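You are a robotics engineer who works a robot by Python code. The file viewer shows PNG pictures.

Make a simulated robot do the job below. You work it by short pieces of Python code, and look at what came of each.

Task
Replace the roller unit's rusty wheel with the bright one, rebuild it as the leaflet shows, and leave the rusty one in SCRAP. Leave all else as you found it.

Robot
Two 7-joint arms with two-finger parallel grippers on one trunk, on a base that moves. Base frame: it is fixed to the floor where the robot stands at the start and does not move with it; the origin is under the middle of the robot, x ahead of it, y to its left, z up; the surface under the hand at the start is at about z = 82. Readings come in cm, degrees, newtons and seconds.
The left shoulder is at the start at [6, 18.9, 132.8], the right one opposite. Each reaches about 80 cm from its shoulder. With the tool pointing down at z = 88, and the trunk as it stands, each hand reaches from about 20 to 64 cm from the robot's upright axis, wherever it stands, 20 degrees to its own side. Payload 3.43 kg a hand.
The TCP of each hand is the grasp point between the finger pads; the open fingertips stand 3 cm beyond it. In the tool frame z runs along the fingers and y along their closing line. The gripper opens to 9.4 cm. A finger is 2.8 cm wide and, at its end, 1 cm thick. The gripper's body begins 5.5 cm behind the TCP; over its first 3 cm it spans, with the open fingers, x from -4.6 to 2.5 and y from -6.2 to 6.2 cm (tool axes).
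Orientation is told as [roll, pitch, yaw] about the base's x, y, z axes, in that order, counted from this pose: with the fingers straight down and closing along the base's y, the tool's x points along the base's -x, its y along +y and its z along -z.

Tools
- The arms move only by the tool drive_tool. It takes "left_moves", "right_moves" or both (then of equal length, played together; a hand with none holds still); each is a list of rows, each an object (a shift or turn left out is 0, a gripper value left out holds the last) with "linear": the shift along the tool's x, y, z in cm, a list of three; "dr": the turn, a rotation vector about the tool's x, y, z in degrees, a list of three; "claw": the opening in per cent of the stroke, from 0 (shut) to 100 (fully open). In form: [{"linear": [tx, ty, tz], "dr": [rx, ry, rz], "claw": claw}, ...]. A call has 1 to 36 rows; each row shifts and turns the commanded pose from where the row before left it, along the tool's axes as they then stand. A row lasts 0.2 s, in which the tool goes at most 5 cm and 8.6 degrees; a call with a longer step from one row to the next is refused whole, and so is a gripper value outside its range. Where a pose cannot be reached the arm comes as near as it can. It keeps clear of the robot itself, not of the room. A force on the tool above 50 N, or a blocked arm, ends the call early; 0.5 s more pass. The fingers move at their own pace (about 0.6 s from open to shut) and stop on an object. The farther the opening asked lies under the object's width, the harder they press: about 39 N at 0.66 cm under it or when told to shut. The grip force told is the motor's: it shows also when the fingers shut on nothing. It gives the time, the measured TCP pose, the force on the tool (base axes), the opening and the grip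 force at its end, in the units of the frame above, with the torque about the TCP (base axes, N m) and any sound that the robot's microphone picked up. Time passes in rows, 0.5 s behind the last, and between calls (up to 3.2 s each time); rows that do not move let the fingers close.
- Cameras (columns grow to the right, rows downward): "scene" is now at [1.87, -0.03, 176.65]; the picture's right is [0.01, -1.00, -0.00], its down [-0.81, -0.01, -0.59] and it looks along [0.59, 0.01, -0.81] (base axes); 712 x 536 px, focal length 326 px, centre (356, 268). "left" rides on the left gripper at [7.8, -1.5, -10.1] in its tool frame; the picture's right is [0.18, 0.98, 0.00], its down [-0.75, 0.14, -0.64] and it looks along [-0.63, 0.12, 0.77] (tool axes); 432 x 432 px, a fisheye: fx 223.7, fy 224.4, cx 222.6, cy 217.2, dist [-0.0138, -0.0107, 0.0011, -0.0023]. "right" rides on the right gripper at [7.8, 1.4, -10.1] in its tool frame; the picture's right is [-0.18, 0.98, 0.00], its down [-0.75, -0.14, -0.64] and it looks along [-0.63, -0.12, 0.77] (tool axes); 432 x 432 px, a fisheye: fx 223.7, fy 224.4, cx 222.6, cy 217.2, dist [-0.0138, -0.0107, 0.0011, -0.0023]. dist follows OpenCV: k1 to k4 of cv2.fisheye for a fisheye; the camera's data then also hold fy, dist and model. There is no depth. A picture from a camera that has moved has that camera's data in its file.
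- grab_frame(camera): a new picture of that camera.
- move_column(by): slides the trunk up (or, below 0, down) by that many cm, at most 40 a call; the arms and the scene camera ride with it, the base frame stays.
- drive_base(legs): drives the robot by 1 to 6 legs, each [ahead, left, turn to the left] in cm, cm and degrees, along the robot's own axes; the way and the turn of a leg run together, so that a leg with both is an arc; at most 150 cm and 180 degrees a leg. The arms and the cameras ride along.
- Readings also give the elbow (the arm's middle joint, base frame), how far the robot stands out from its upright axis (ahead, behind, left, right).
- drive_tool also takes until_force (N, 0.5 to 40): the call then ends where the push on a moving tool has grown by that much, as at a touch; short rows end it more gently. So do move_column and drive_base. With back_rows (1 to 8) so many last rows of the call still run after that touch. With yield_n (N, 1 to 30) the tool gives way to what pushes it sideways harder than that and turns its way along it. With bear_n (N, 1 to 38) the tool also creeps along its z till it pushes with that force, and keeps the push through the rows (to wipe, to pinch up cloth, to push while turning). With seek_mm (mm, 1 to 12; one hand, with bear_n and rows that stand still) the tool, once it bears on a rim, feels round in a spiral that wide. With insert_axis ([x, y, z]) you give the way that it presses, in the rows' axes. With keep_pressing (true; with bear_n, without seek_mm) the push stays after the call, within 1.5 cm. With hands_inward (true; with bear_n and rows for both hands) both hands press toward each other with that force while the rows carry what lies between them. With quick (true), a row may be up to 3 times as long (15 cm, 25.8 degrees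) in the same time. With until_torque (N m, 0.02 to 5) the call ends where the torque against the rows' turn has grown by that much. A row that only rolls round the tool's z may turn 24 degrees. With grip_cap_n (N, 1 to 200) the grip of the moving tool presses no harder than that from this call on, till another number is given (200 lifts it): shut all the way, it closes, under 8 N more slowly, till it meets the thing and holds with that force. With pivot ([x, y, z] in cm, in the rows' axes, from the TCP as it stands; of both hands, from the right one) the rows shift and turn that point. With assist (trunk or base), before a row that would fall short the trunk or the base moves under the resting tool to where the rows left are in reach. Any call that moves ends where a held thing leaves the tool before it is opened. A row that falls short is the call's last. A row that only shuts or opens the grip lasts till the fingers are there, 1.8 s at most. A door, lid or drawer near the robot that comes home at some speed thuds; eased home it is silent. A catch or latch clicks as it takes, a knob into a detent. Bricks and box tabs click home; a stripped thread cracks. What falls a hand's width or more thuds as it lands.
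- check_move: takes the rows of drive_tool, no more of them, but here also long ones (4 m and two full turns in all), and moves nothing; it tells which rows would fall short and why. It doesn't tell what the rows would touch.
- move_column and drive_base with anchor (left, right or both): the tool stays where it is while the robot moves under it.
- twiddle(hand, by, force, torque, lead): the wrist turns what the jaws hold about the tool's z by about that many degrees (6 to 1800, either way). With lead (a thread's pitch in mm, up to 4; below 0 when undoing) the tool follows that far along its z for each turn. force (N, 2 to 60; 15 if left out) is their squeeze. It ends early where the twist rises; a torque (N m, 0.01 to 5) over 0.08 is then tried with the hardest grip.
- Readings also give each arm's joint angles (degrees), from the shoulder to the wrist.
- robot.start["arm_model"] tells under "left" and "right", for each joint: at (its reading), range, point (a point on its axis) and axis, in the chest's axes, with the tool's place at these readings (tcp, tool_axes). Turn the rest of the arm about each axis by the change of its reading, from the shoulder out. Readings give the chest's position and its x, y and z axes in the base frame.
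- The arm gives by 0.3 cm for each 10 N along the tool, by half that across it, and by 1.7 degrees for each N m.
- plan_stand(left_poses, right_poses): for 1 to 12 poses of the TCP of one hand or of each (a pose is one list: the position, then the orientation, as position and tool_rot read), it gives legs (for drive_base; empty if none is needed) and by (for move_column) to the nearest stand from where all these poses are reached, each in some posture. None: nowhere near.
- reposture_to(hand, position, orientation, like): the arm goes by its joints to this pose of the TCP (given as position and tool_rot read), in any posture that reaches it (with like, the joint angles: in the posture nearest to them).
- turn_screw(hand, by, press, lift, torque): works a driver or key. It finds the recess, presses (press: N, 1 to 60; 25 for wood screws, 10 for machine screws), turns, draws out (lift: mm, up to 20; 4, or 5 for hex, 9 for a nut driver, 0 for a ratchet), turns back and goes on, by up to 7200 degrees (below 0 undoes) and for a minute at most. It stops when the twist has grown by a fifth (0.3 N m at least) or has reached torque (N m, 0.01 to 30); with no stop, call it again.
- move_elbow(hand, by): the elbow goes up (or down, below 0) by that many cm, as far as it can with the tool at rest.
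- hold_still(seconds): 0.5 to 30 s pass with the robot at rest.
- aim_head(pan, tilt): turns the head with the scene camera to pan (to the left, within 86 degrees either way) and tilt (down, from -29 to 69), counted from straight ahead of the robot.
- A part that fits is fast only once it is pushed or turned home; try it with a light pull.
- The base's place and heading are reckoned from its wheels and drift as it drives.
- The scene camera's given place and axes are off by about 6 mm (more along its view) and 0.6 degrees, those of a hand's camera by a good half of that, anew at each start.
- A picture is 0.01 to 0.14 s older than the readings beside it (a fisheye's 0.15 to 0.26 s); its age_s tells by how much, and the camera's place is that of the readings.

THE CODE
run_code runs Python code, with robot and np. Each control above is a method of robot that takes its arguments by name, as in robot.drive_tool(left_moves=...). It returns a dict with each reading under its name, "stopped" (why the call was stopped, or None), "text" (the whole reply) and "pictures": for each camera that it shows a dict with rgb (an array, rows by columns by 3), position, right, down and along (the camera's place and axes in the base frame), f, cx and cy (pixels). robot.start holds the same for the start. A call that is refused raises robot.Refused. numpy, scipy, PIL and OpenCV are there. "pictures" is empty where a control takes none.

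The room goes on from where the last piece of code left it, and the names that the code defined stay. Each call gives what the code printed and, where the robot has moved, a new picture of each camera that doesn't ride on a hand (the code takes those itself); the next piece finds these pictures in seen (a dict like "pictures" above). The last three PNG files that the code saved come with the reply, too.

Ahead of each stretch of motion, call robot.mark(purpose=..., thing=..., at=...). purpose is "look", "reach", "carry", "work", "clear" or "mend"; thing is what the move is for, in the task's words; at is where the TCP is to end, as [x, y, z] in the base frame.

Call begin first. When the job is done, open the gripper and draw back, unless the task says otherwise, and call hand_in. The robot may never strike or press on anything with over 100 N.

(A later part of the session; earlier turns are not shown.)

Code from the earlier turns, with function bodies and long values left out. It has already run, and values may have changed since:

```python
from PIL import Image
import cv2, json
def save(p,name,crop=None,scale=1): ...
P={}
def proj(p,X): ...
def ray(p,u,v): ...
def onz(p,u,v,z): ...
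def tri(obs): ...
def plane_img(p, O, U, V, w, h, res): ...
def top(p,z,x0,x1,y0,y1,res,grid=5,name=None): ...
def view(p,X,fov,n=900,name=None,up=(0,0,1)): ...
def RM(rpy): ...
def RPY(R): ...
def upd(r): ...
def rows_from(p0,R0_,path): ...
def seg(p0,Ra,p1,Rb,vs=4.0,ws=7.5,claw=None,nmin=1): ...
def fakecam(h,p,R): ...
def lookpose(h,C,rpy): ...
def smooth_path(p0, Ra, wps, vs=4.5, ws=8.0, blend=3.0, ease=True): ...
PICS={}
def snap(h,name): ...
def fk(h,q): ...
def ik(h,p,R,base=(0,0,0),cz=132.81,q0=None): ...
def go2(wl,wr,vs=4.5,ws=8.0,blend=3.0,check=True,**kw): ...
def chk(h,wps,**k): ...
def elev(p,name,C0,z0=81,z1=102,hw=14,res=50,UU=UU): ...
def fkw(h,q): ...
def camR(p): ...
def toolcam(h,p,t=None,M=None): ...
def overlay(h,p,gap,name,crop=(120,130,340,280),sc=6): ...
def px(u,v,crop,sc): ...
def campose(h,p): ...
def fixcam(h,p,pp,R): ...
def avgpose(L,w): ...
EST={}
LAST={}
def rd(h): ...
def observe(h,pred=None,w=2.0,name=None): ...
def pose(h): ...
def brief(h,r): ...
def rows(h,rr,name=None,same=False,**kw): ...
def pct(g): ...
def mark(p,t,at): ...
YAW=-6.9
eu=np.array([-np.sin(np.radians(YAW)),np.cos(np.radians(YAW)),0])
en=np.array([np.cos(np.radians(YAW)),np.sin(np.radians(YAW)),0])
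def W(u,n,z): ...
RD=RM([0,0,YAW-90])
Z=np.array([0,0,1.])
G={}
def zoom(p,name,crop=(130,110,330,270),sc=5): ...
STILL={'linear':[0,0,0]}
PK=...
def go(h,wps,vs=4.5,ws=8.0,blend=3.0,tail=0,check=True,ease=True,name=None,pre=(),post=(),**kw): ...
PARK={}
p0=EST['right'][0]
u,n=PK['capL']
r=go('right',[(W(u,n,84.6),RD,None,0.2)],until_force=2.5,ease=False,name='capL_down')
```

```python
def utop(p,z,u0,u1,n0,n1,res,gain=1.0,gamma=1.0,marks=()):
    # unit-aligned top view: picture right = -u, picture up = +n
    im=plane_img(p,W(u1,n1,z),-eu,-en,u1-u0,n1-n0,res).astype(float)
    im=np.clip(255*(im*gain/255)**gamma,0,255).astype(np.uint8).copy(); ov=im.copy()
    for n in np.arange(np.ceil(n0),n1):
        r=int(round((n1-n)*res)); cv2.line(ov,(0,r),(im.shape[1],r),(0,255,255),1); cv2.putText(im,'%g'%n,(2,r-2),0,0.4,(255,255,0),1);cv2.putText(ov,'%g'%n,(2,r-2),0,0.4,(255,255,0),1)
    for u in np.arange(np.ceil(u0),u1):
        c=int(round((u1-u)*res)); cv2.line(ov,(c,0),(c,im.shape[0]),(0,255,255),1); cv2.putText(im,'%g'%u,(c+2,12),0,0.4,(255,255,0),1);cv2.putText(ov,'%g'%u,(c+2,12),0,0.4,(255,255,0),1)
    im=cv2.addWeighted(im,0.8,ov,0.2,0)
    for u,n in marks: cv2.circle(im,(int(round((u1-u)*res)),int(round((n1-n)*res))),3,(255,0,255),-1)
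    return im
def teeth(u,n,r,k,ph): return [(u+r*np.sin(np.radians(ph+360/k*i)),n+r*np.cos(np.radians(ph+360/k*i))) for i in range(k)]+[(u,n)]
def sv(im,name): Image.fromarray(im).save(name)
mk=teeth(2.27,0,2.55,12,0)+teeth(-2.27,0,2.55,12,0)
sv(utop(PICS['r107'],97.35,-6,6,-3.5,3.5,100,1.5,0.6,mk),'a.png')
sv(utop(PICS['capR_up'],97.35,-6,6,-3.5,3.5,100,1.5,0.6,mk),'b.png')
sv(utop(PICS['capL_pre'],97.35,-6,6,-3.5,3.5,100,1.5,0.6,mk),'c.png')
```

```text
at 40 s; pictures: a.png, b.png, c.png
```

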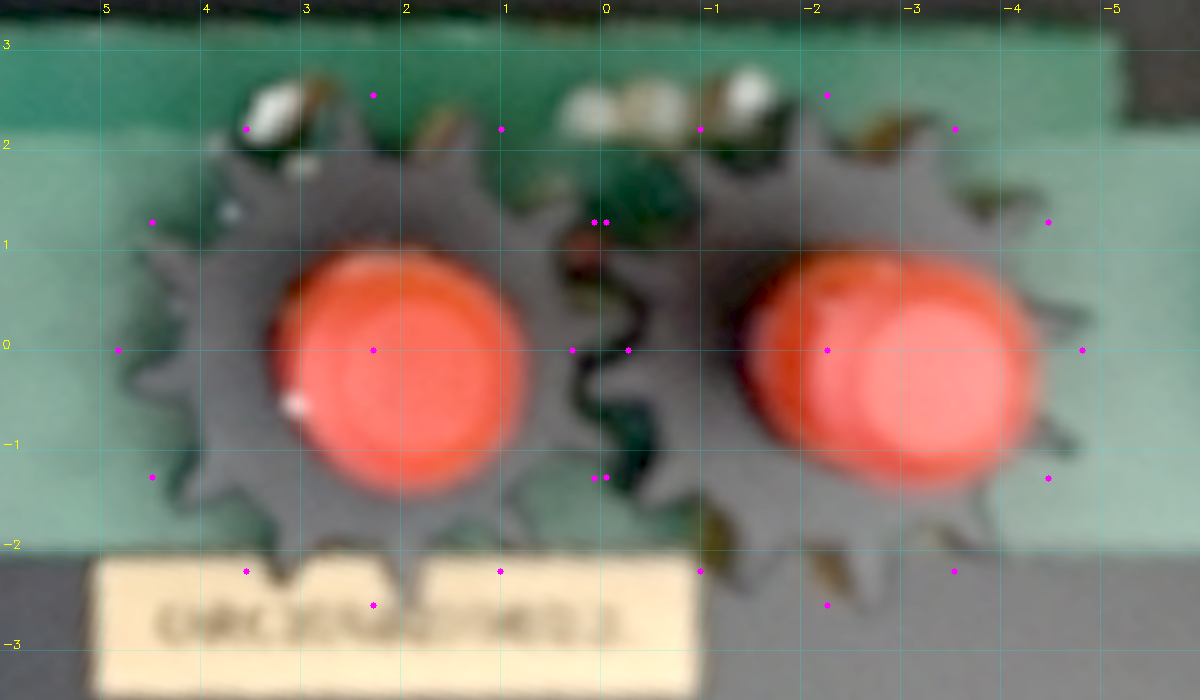

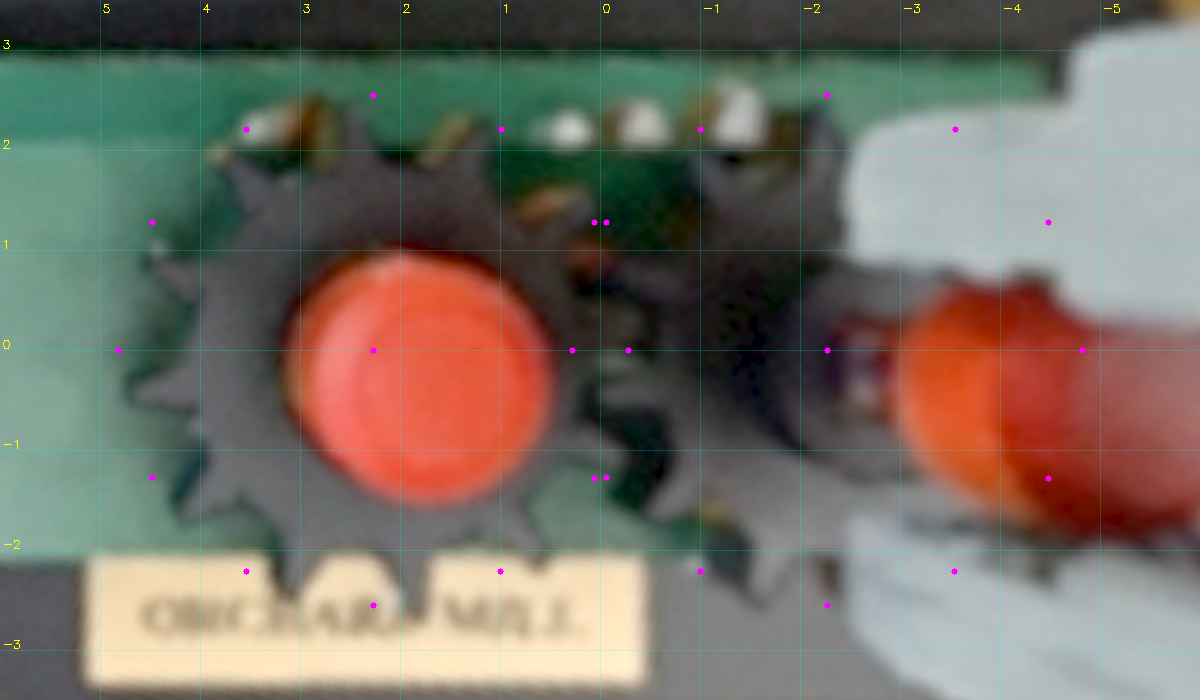

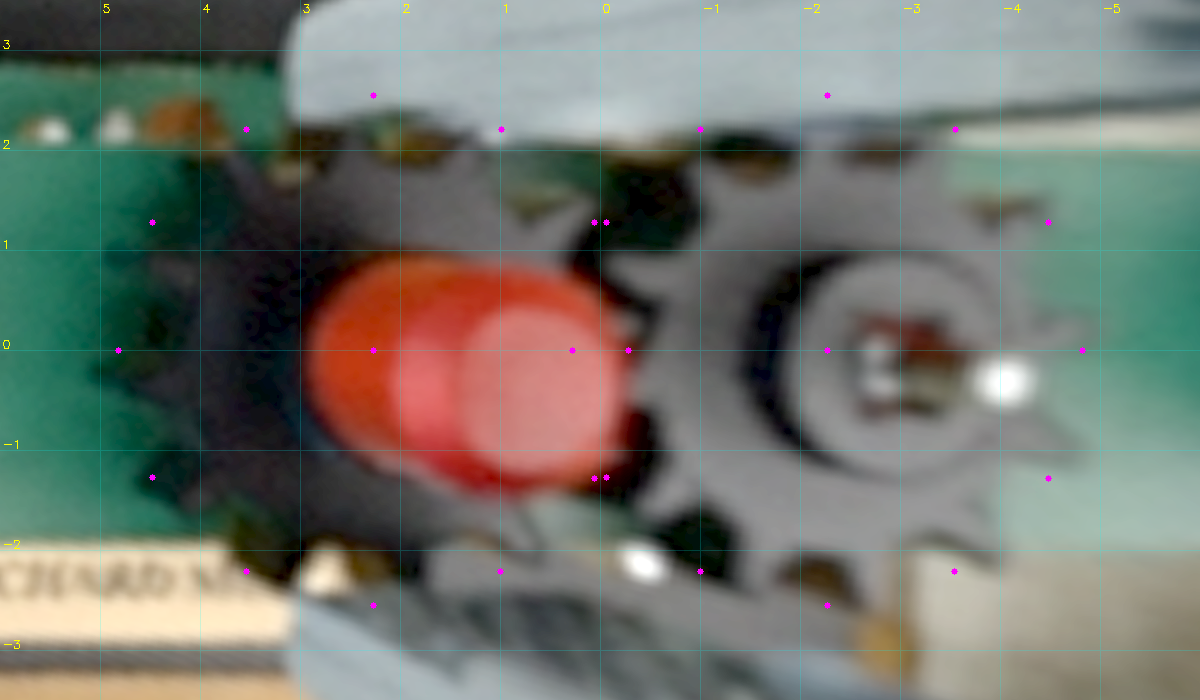

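```python
def release(h,gap,thing,lift=3.5,name=None):
    p,R=EST[h]; mark('clear',thing,p+lift*Z)
    d=R.T@Z
    rr=[{'claw':pct(gap)},{'linear':[float(x) for x in d*lift*0.35]},{'linear':[float(x) for x in d*lift*0.65]}]
    r=upd(robot.drive_tool(**{h+'_moves':rr})); brief(h,r); observe(h,(p+lift*Z,R),name=name); return r
release('right',4.0,'left red cap',name='capL_left')
RG=RM([0,0,YAW-90-7.5])
G['gearR']=W(-2.29,0.0,99.65)
u,n=PK['capL']
mark('reach','right black gear',G['gearR'])
r=go('right',[(W(u,n,97),RD,pct(6.6)),(W(15,-1,104.5),RD),(W(-2.29,0,105),RG),(G['gearR'],RG,None,1.8)],blend=3,name='gearR_pre')
mk=teeth(2.27,0,2.55,12,7.5)+teeth(-2.29,0,2.55,12,7.5)
zoom(LAST['right'],'a.png',(130,60,330,270)); sv(utop(LAST['right'],97.5,-6,6,-3.5,3.5,100,1.5,0.6,mk),'b.png')
```

```text
right t 41.0 pos [55.37, 0.29, 88.43] rot [-0.2, 0.1, -97.1] F [0.6, 0.2, -0.3] T [-0.05, -0.03, -0.02] gap 4.02 gf 0.1 stop None
   est [55.4   0.24 88.53] [ -0.19   0.08 -97.1 ] meas-pred [-0.07 -0.03 -0.1 ]
right t 43.9 pos [54.36, -21.68, 99.61] rot [0.1, 0.1, -104.2] F [0.2, -0.8, -0.5] T [-0.01, -0.05, 0.0] gap 6.62 gf 0.0 stop None
   est [ 54.27 -21.58  99.61] [   0.06    0.04 -104.32] meas-pred [-0.01 -0.08 -0.08]
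at 44 s; pictures: scene, a.png, b.png
```

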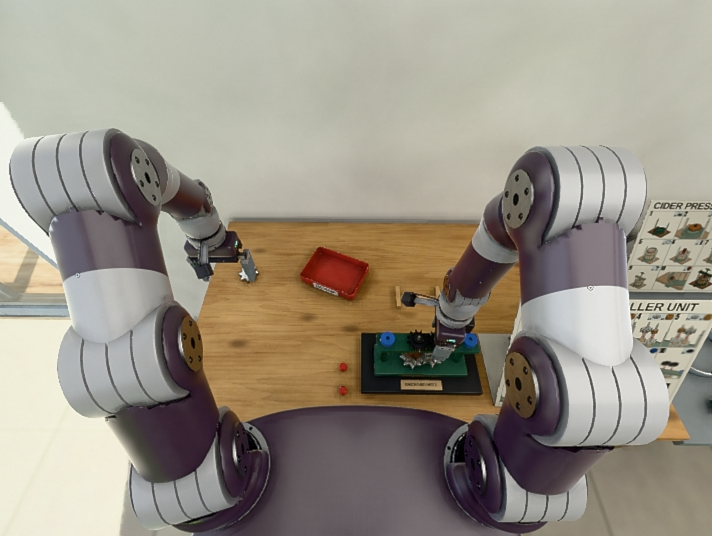

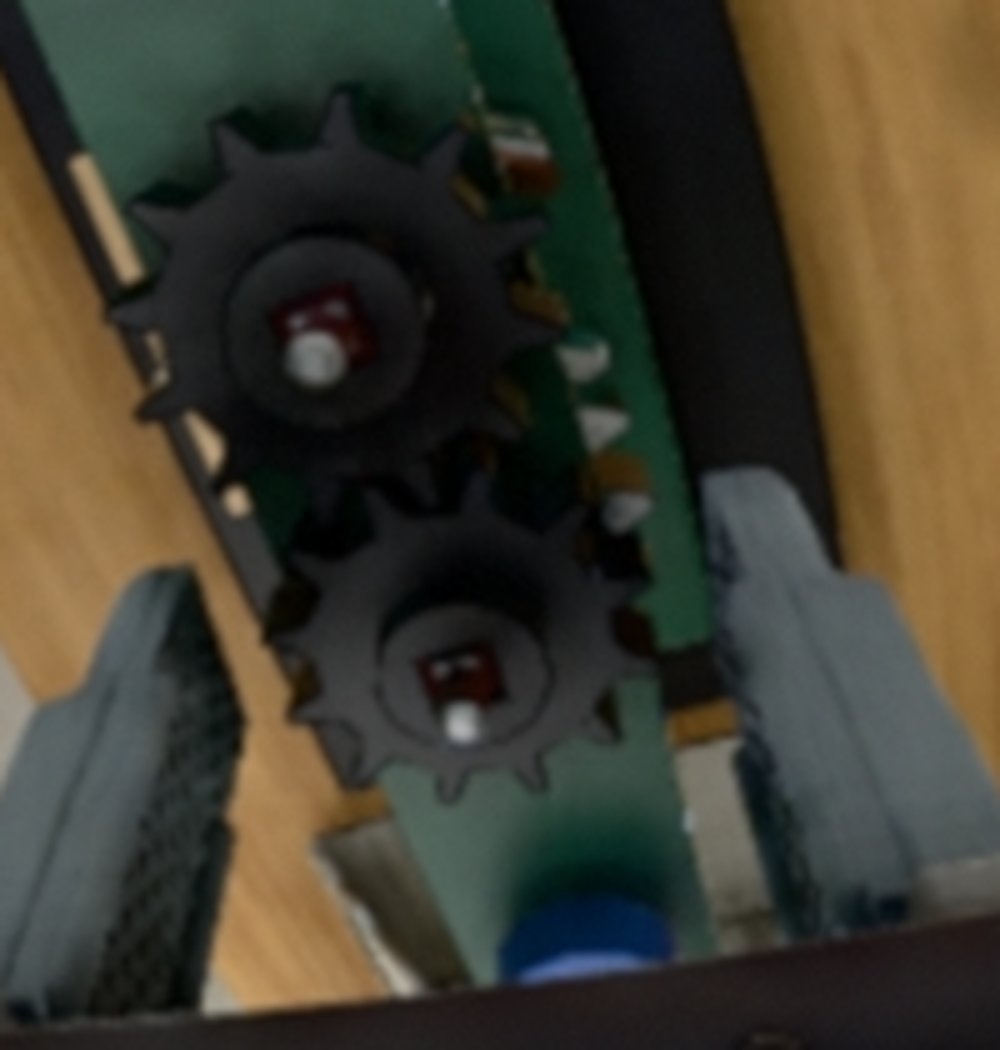

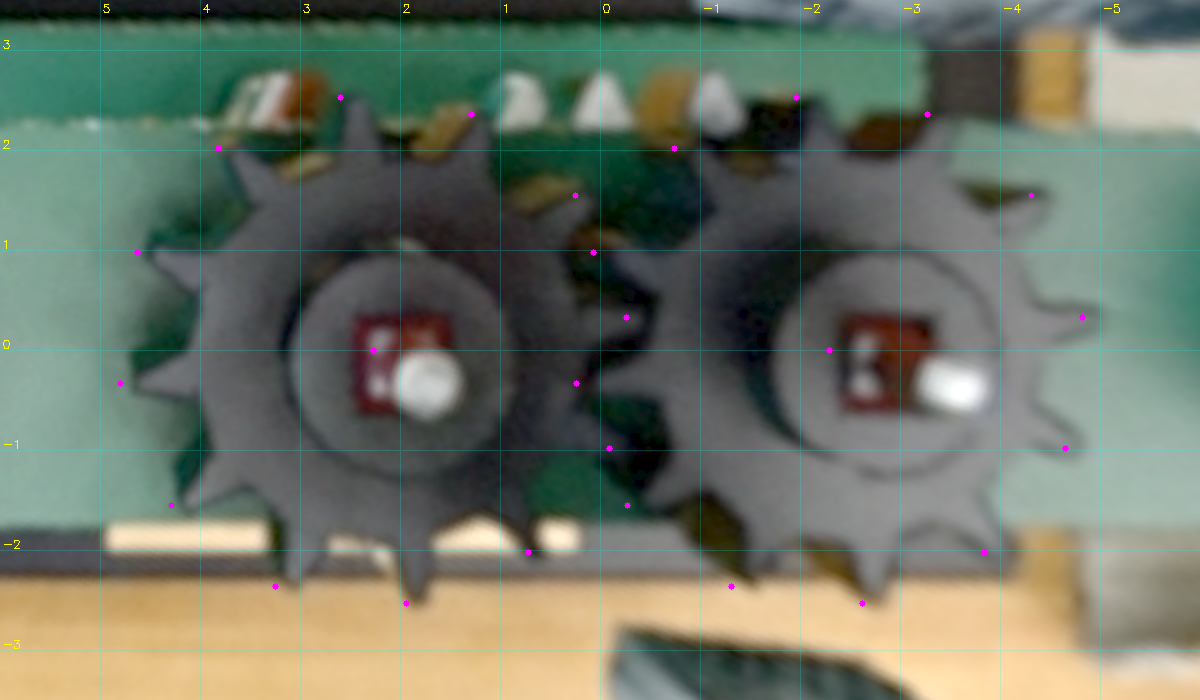

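```python
r=rows('right',[{'claw':0},STILL,STILL],grip_cap_n=25,name='gearR_grip',same=True)
G['gearR_m']=EST['right']
zoom(LAST['right'],'a.png',(130,60,330,270))
assert 4.6<r['right_finger_gap']<5.15 and np.linalg.norm(r['right_ft_force'])<10
mark('work','right black gear',G['gearR']+4*Z)
r=go('right',[(EST['right'][0]+4*Z,EST['right'][1],None,0.5)],until_force=15,ease=False,name='gearR_up')
zoom(LAST['right'],'b.png',(130,60,330,270))
```

```text
right t 45.4 pos [54.24, -21.59, 99.56] rot [0.0, 0.0, -104.2] F [-0.4, -1.6, 2.1] T [-0.03, -0.03, 0.0] gap 5.02 gf 23.2 stop None
   > left_mean force: [0.04, -0.01, -0.14]
   > right_mean force: [-0.25, -0.3, 1.18]
   est [ 54.24 -21.57  99.61] [   0.02    0.04 -104.25] meas-pred [-0.07  0.02 -0.01]
right t 48.1 pos [54.26, -21.41, 103.55] rot [-0.1, 0.0, -104.2] F [-0.5, -0.9, -1.4] T [-0.01, -0.01, 0.02] gap 5.02 gf 22.9 stop None
   est [ 54.27 -21.51 103.59] [  -0.      0.01 -104.22] meas-pred [ 0.07  0.14 -0.04]
at 48 s; pictures: scene, a.png, b.png
```

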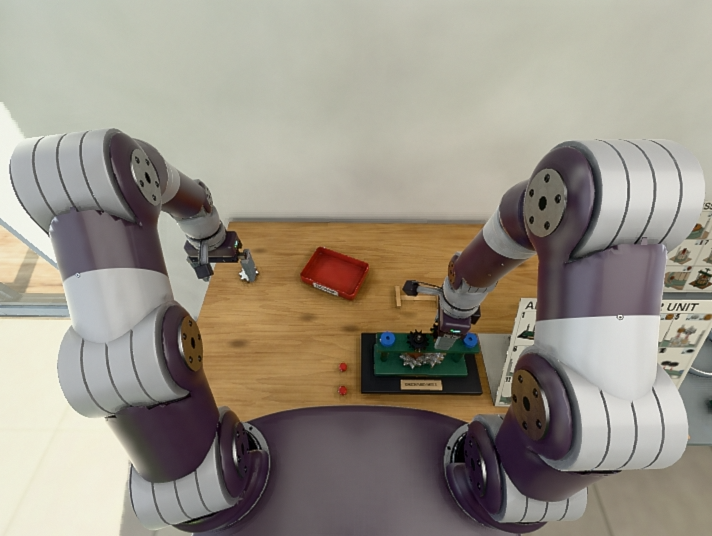

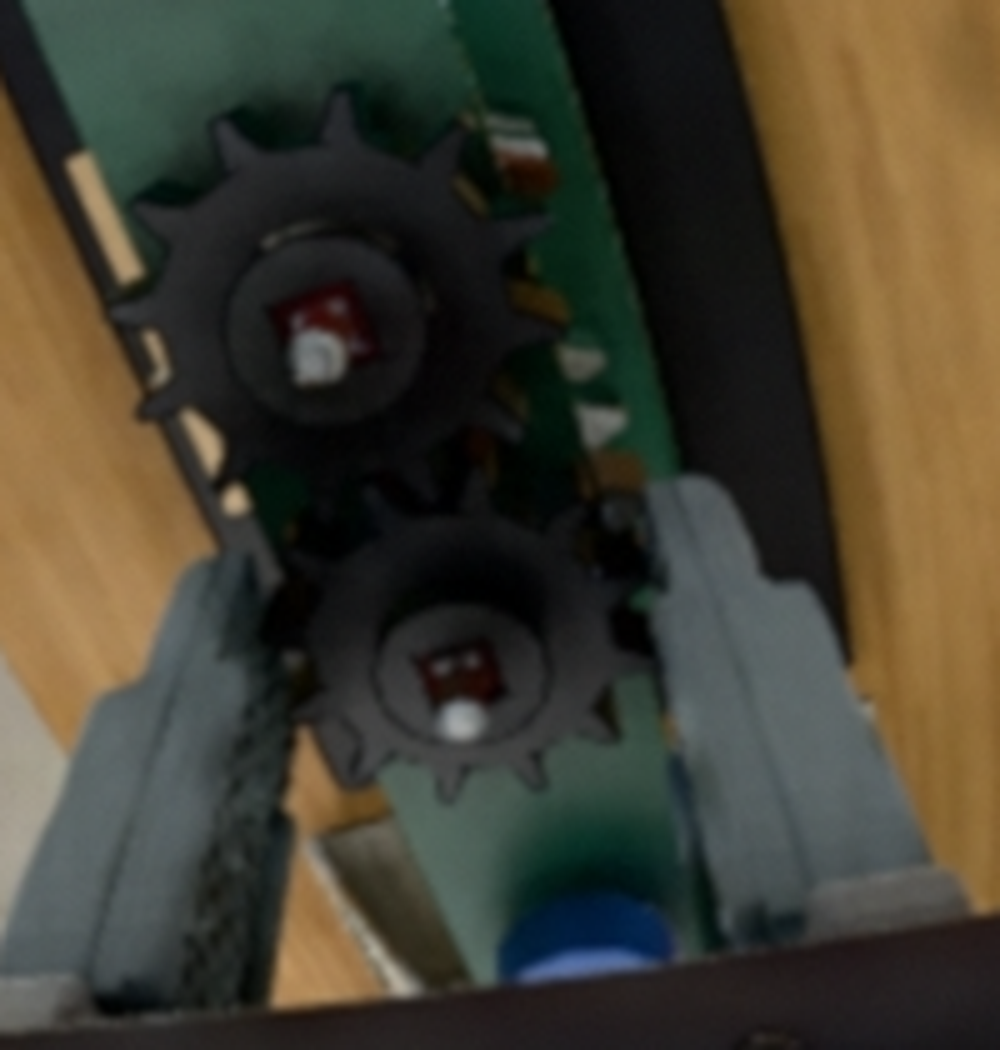

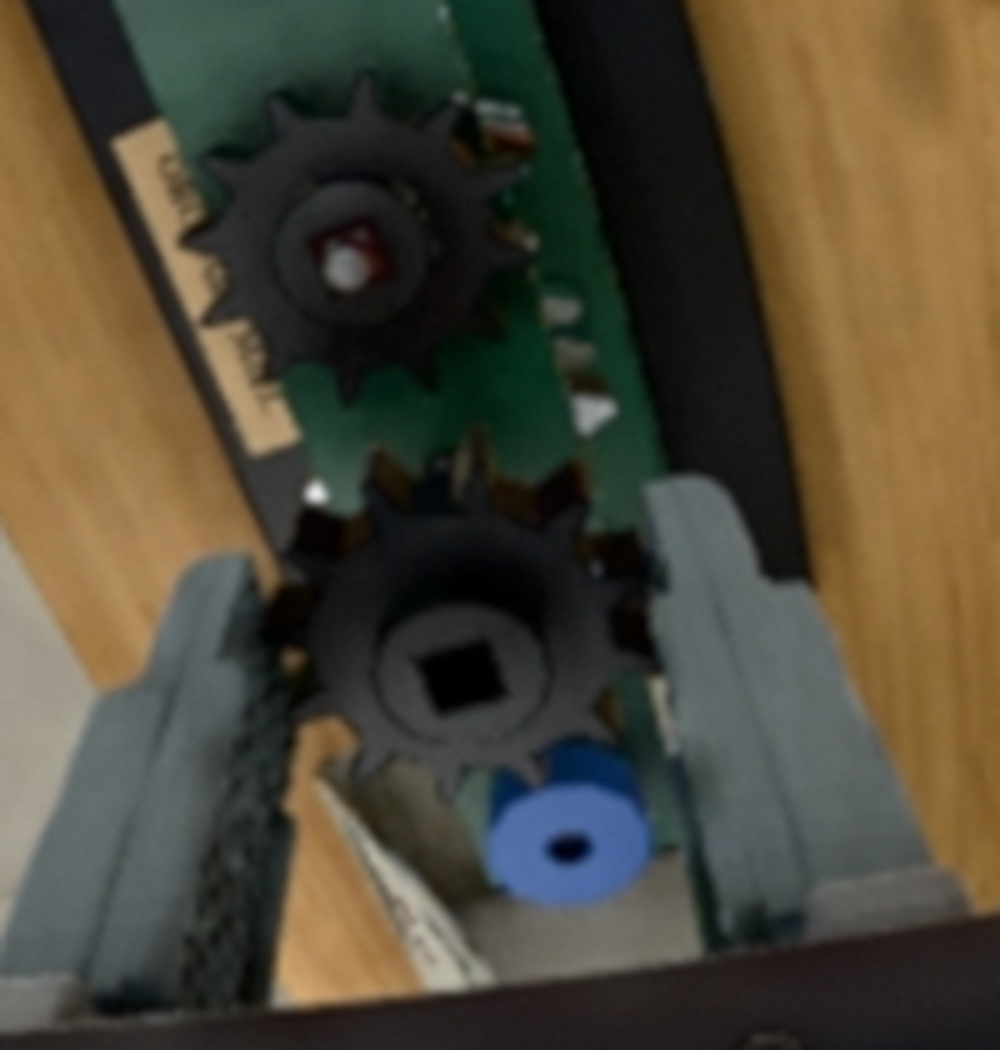

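```python
def park(key,thing,R,ztouch,u0,zc=105):
    u,n=PK[key]
    mark('carry',thing,W(u,n,ztouch))
    r=go('right',[(W(u0+1.0,0,zc+0.5),R),(W(16,n*0.6,zc-0.7),R),(W(u,n,95),R),(W(u,n,ztouch+0.7),R,None,3.5)],blend=4)
    assert r['stopped'] is None
    r=go('right',[(W(u,n,ztouch-0.6),R,None,0.2)],until_force=2.5,ease=False,name=key+'_down')
    PARK[key]=EST['right']; return r
r=park('gearR','right black gear',RG,85.2,-2.29)
zoom(LAST['right'],'a.png',(130,60,330,270))
assert r['stopped']
release('right',6.6,'right black gear',name='gearR_left')
zoom(LAST['right'],'b.png',(130,60,330,270))
G['gearL']=W(2.2,0.0,99.62)
u,n=PK['gearR']
mark('reach','left black gear',G['gearL'])
r=go('right',[(W(u-2,n,97),RG),(W(15,-0.5,104.3),RG),(W(2.2,0,105),RG),(G['gearL'],RG,None,1.8)],blend=3,name='gearL_pre')
zoom(LAST['right'],'c.png',(130,60,330,270))
```

```text
right t 50.8 pos [56.84, 6.36, 85.81] rot [0.0, -0.1, -104.6] F [0.7, 0.8, -0.9] T [-0.01, 0.01, 0.02] gap 5.02 gf 23.5 stop None
   est [56.71  6.25 85.89] [  -0.01   -0.04 -104.52] meas-pred [ 0.19  0.16 -0.03]
right t 52.6 pos [56.73, 6.22, 85.02] rot [0.0, -0.1, -104.6] F [-0.2, 0.8, 0.2] T [0.01, 0.01, -0.03] gap 5.02 gf 22.9 stop stopped in row 7 (right hand): the force on the tool changed by as much as was asked; the commanded pose now lies on the row's line, as far along as the tool got
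   > stopped in row 7 (right hand): the force on the tool changed by as much as was asked; the commanded pose now lies on the row's line, as far along as the tool got
   est [56.72  6.28 85.11] [   0.01   -0.15 -104.63] meas-pred None
right t 53.9 pos [56.62, 6.11, 88.6] rot [0.0, 0.0, -104.4] F [0.3, 0.5, 0.2] T [0.02, -0.01, 0.06] gap 6.56 gf 0.1 stop None
   est [56.68  6.2  88.63] [   0.04   -0.08 -104.48] meas-pred [-0.09 -0.16  0.04]
right t 57.1 pos [54.72, -17.14, 99.52] rot [0.0, 0.0, -104.1] F [0.0, 0.3, 0.0] T [-0.02, -0.01, 0.02] gap 6.56 gf 0.1 stop None
   est [ 54.78 -17.09  99.58] [   0.01   -0.01 -104.27] meas-pred [-0.07 -0.02 -0.08]
at 57 s; pictures: scene, a.png, b.png, c.png
```

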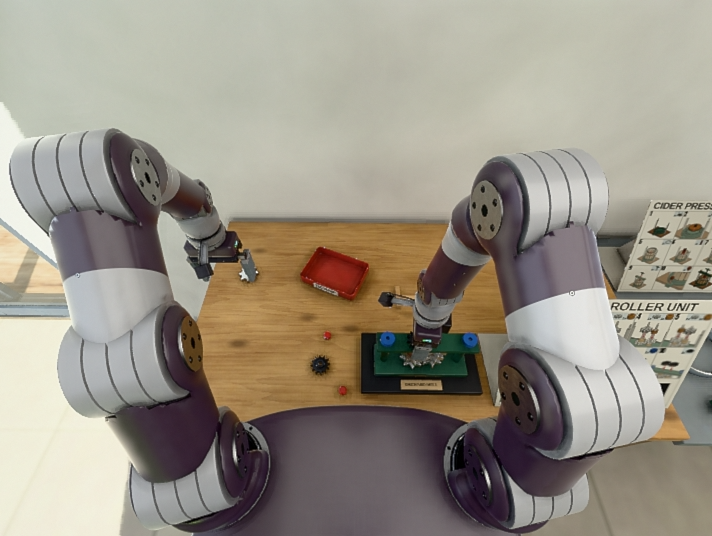

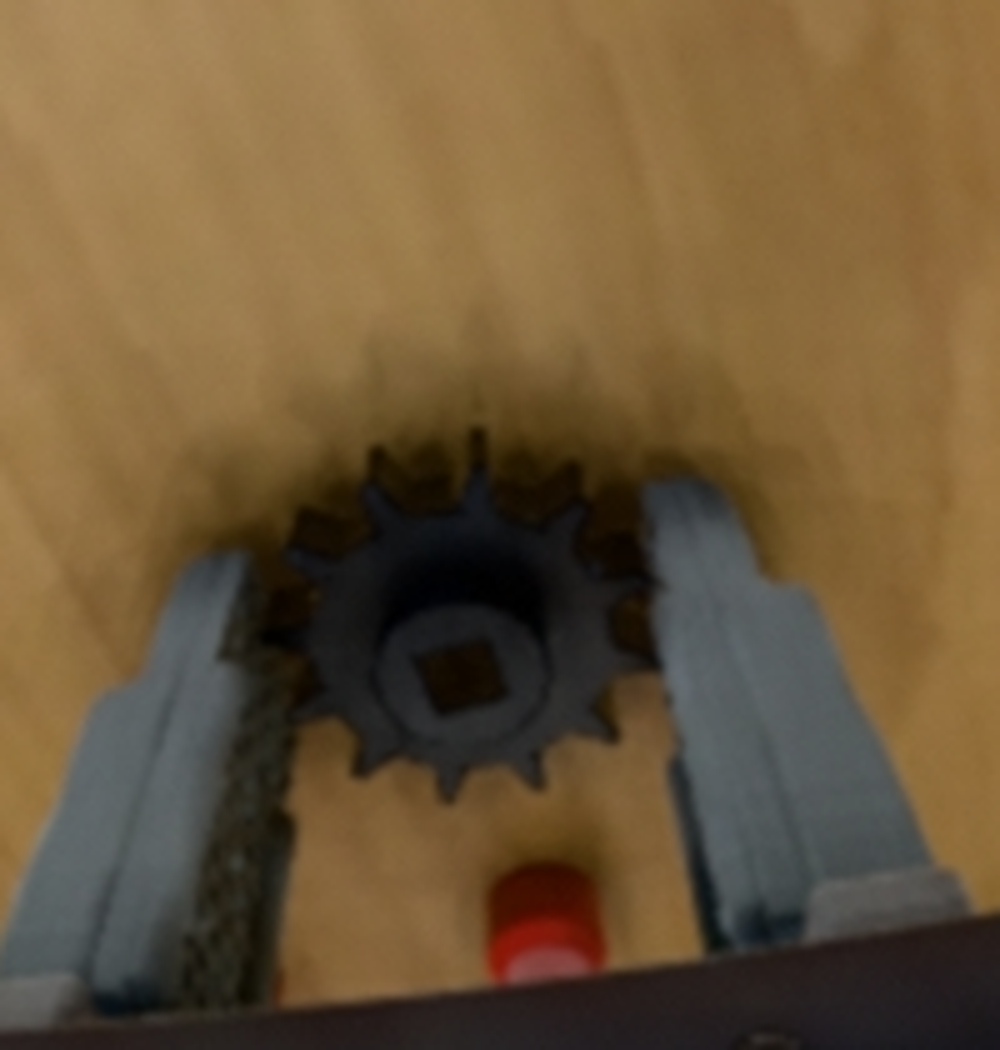

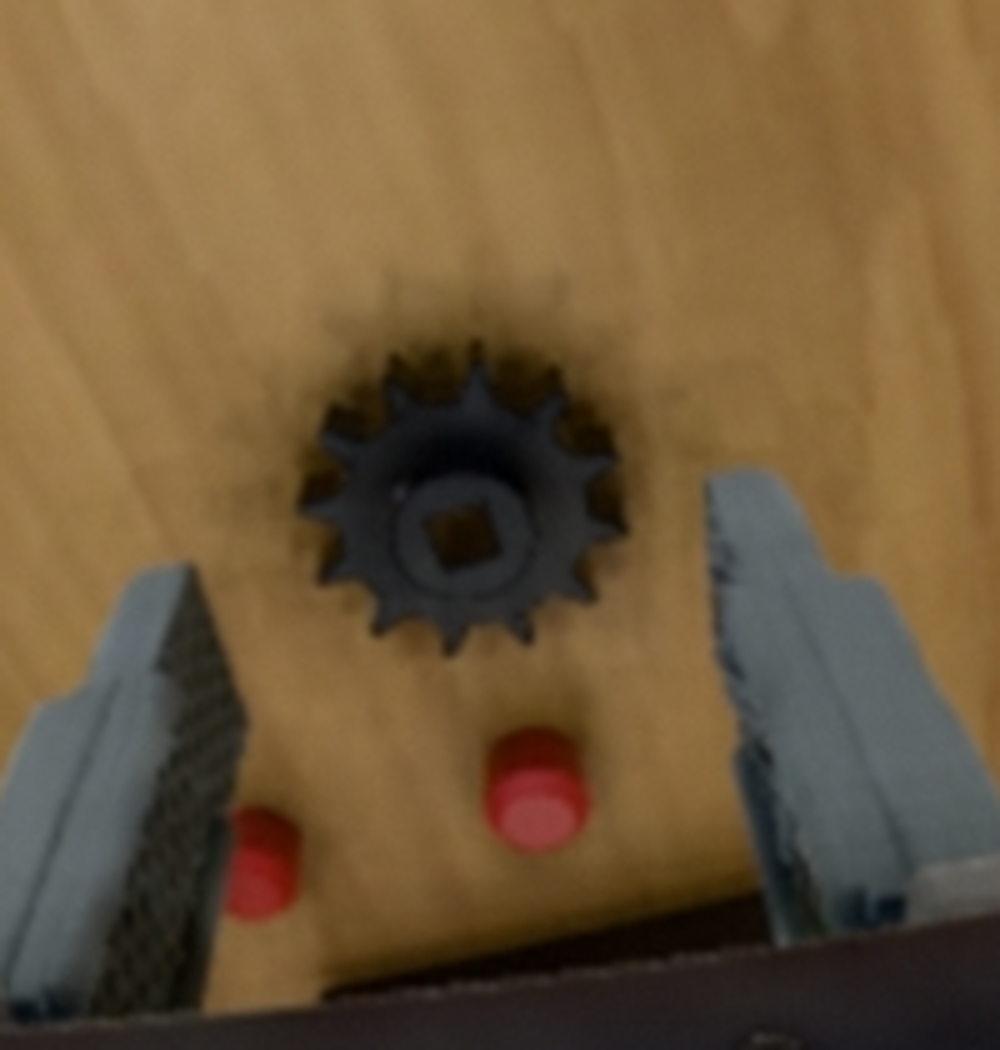

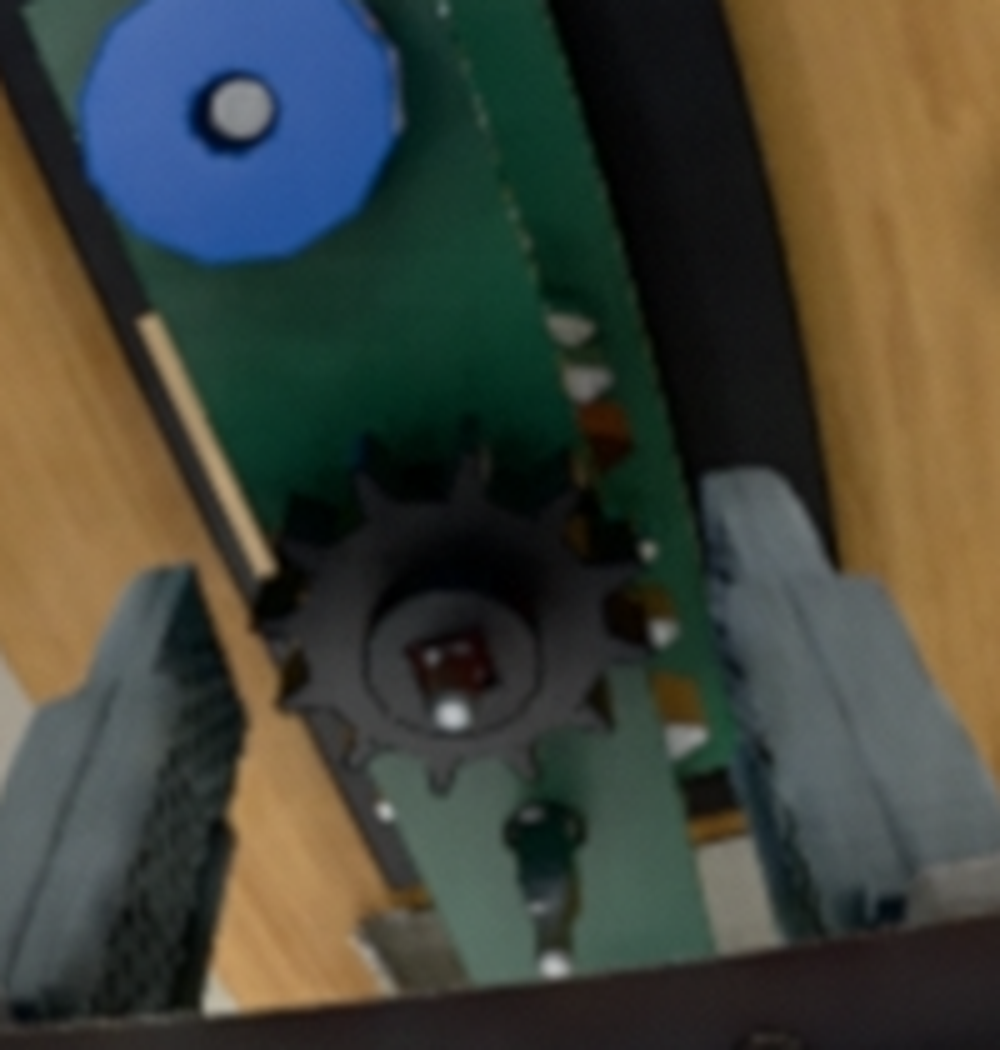

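```python
s=snap('scene','s5'); save(s,'a.png',(280,300,400,410),8)
save(LAST['right'],'b.png',None,2)
l=snap('left','ltmp'); save(l,'c.png',None,2)
print(onz(s,327,336,83),onz(s,343,390.5,83),onz(s,320,365,83))
print(r['text'])
```

```text
[64.    4.37 83.  ] [49.09  1.06 83.  ] [56.08  6.54 83.  ]
t: 57.1
left_position: [71.92, 24.51, 106.9]
left_tool_rot: [-0.1, 0.1, -6.1]
left_ft_force: [-0.6, -1.3, 0.1]
left_torque: [-0.05, 0.0, 0.0]
left_finger_gap: 9.42
left_gripper_force: 0.1
left_joint angles: [15.0, 29.6, 9.5, 102.5, -0.1, 38.5, -15.0]
left_elbow: [52.18, 21.59, 146.83]
right_position: [54.72, -17.14, 99.52]
right_tool_rot: [0.0, 0.0, -104.1]
right_ft_force: [0.0, 0.3, 0.0]
right_torque: [-0.02, -0.01, 0.02]
right_finger_gap: 6.56
right_gripper_force: 0.1
right_joint angles: [-10.6, 15.9, 31.4, 122.7, 0.1, 10.0, 108.5]
right_elbow: [46.56, -17.76, 146.3]
right joints allow a turn about the tool's z of: [60.0, -280.0]
trunk travel left (down, up): [-79.8, 19.2]
robot x, y, heading: [24.09, 0.09, -6.1]
stands out: [49.9, 25.5, 35.5, 26.5]
chest position: [24.4, 0.14, 122.59]
chest axes: [[0.9944, -0.1055, -0.0016], [0.1055, 0.9944, -0.0004], [0.0016, 0.0003, 1.0]]
head pan, tilt: [0.5, 54.0]
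at 57 s; pictures: a.png, b.png, c.png
```

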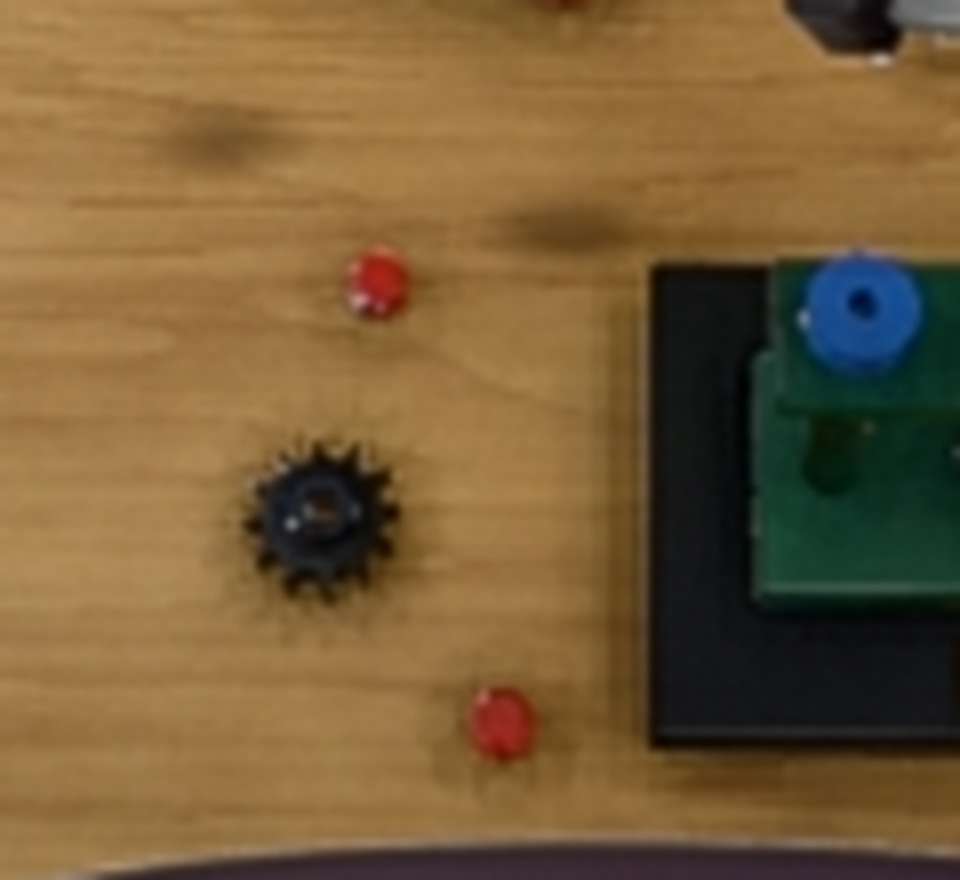

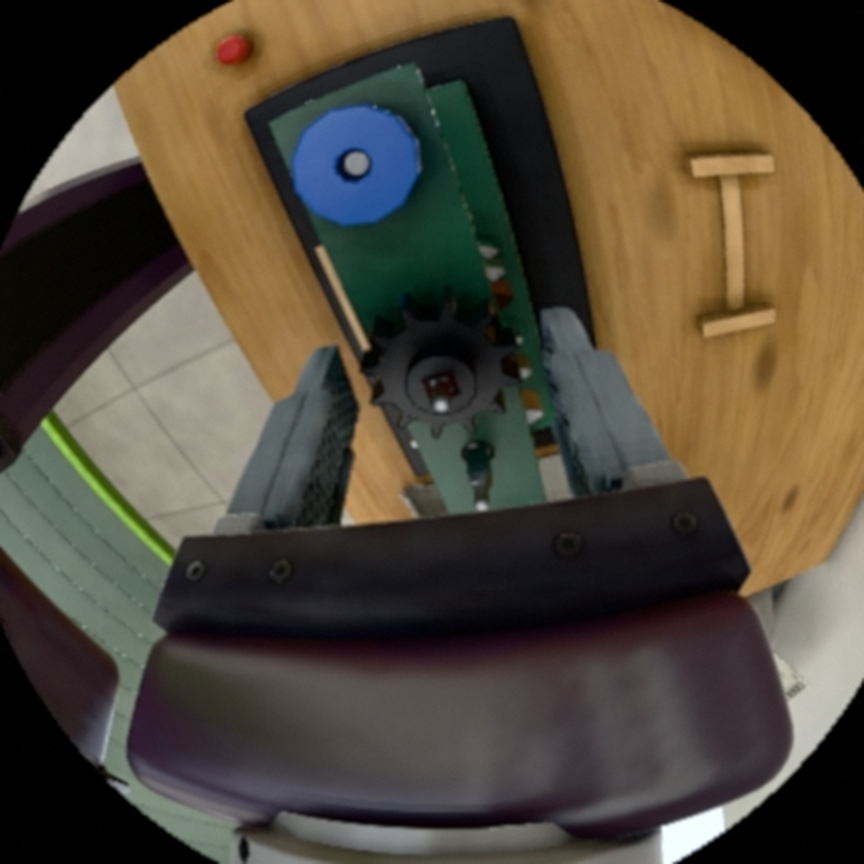

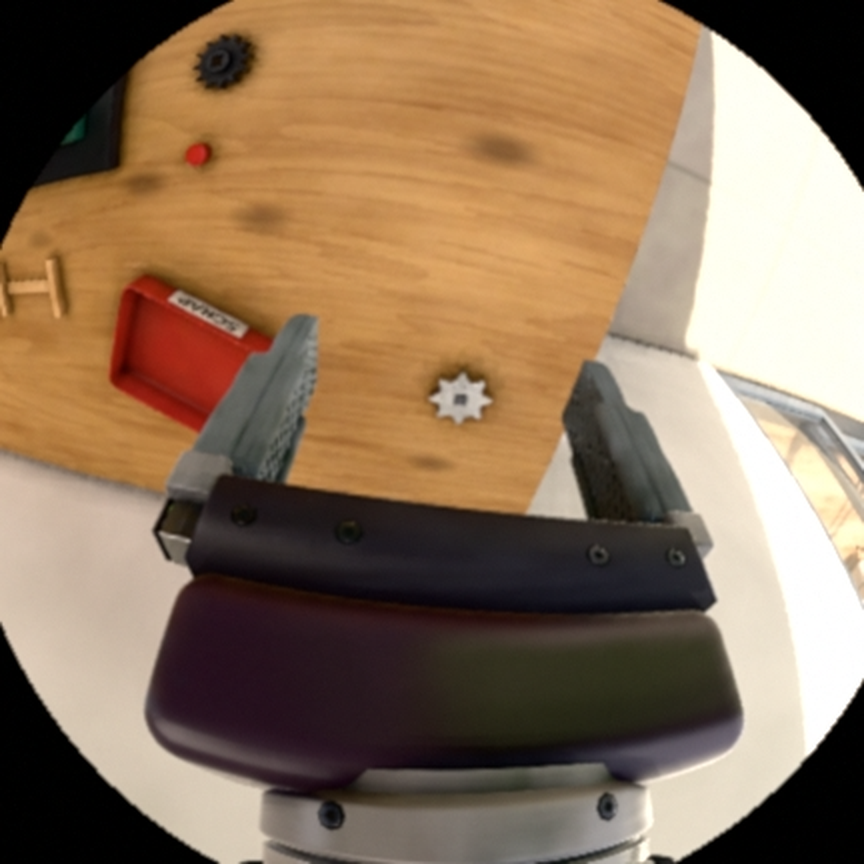

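```python
lc=fixcam('left',l,*EST['left'])
print(tri([(s,327,335),(lc,98.7,76.7)]))
print('gear',tri([(s,320,363.5),(lc,109,30)]))
view(lc,[64,4.4,83],25,700,'a.png',up=(1,0,0)); view(s,[64,4.4,83],8,700,'b.png')
for k in ('capL_left','gearR_down','gearR_left'):
    print(k,PICS[k]['age_s'],proj(PICS[k],[55.43,0.26,83.7]),proj(PICS[k],[49.52,1.0,83.7]))
print((np.array([535,820])/5+[130,60]),(np.array([255,890])/5+[130,60]))
save(PICS['capL_left'],'c.png',(130,60,330,270),4)
```

```text
(array([64.6 ,  4.26, 82.75]), [array([ 0.4, -0.7]), array([ 0.7, -1.1])])
gear (array([56.64,  6.36, 83.1 ]), [array([ 0.6, -0.8]), array([ 1.1, -1.1])])
capL_left 0.205 [222.15 167.98] [147.9  182.06]
gearR_down 0.211 [239.41 258.14] [172.17 271.09]
gearR_left 0.198 [237.2 227.1] [177.31 241.08]
[237. 224.] [181. 238.]
at 57 s; pictures: a.png, b.png, c.png
```

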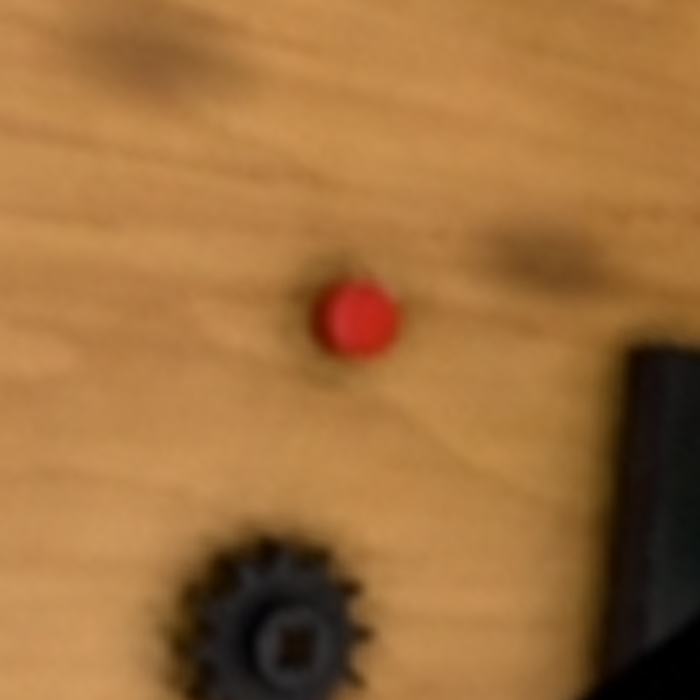

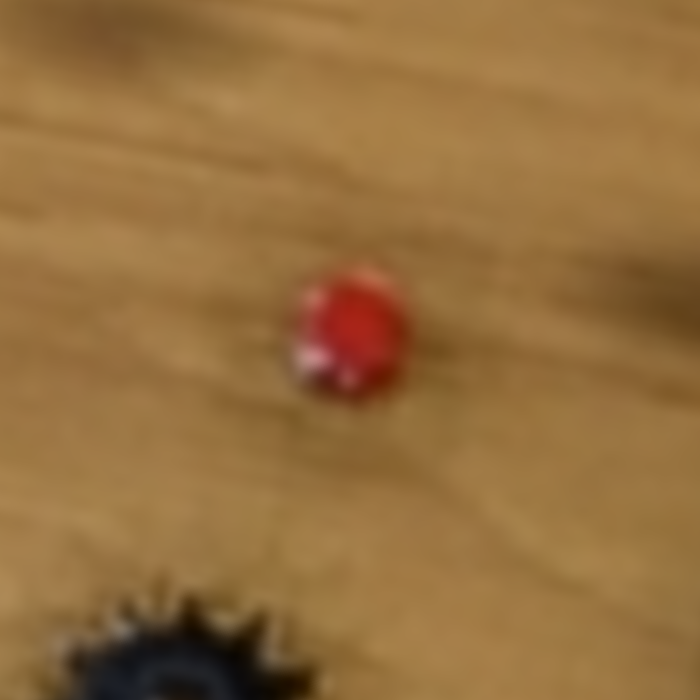

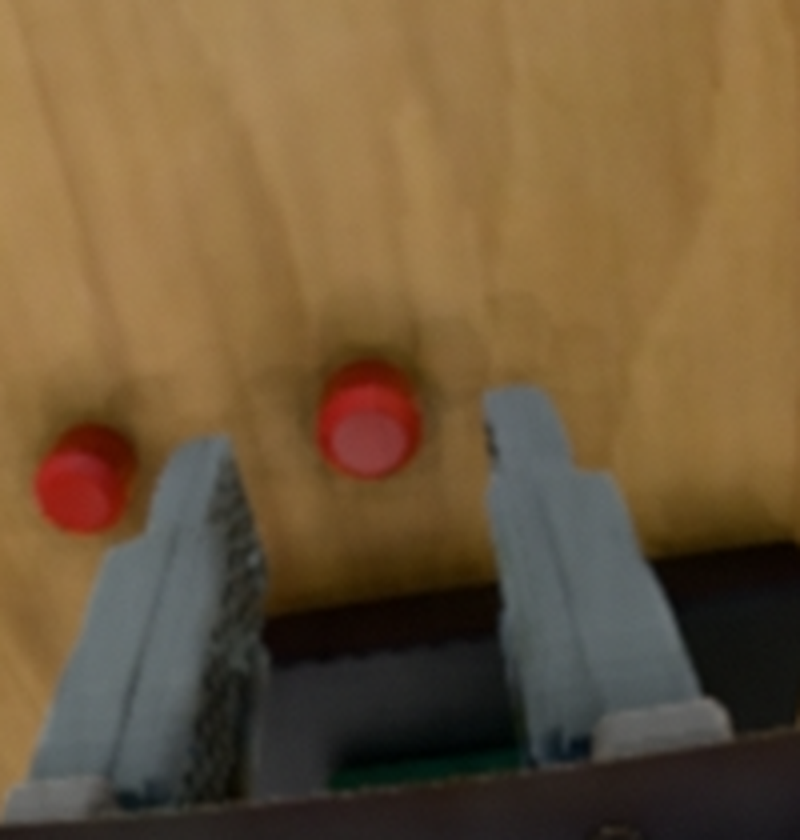

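```python
def intool(h,u,v,z,crop=(130,60),sc=5):
    c=toolcam(h,P[h]); q=px(u,v,crop,sc); return onz(c,q[0],q[1],z)
a_,b_=intool('right',463,675,1.4),intool('right',453,662,1.4); print(a_,b_)
PK.update({'gearL':(19.3,0.5),'nutR':(19.3,9),'nutL':(25.5,-9.5),'spacer':(31.5,-4)})
mark('reach','left black gear',G['gearL'])
d=b_-a_
r=go('right',[(EST['right'][0]+EST['right'][1]@np.array([d[0],d[1],0]),EST['right'][1],pct(5.8))],post=[{'claw':0},STILL,STILL],grip_cap_n=25,name='gearL_grip')
G['gearL_m']=EST['right']
zoom(LAST['right'],'a.png',(130,60,330,270))
assert 4.8<r['right_finger_gap']<5.15 and np.linalg.norm(r['right_ft_force'])<10
mark('work','left black gear',G['gearL']+4*Z)
r=go('right',[(EST['right'][0]+4*Z,EST['right'][1],None,0.5)],until_force=15,ease=False,name='gearL_up')
zoom(LAST['right'],'b.png',(130,60,330,270))
```

```text
[-0.01  0.04  1.4 ] [ 0.2  -0.04  1.4 ]
right t 58.5 pos [54.74, -17.01, 99.47] rot [0.3, 0.0, -104.1] F [0.2, -0.6, -0.7] T [0.0, 0.01, -0.02] gap 4.97 gf 22.6 stop None
   > left_mean force: [0.11, 0.05, 0.22]
   > right_mean force: [0.41, 0.31, -0.24]
   est [ 54.73 -16.91  99.51] [   0.17    0.01 -104.19] meas-pred [-0.03 -0.07 -0.14]
right t 60.6 pos [54.59, -16.95, 103.49] rot [0.3, 0.0, -104.1] F [0.5, 0.1, -1.2] T [-0.02, -0.04, -0.01] gap 4.97 gf 23.1 stop None
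   est [ 54.69 -16.92 103.49] [   0.22   -0.02 -104.15] meas-pred [-0.09 -0.03 -0.04]
at 61 s; pictures: scene, a.png, b.png
```

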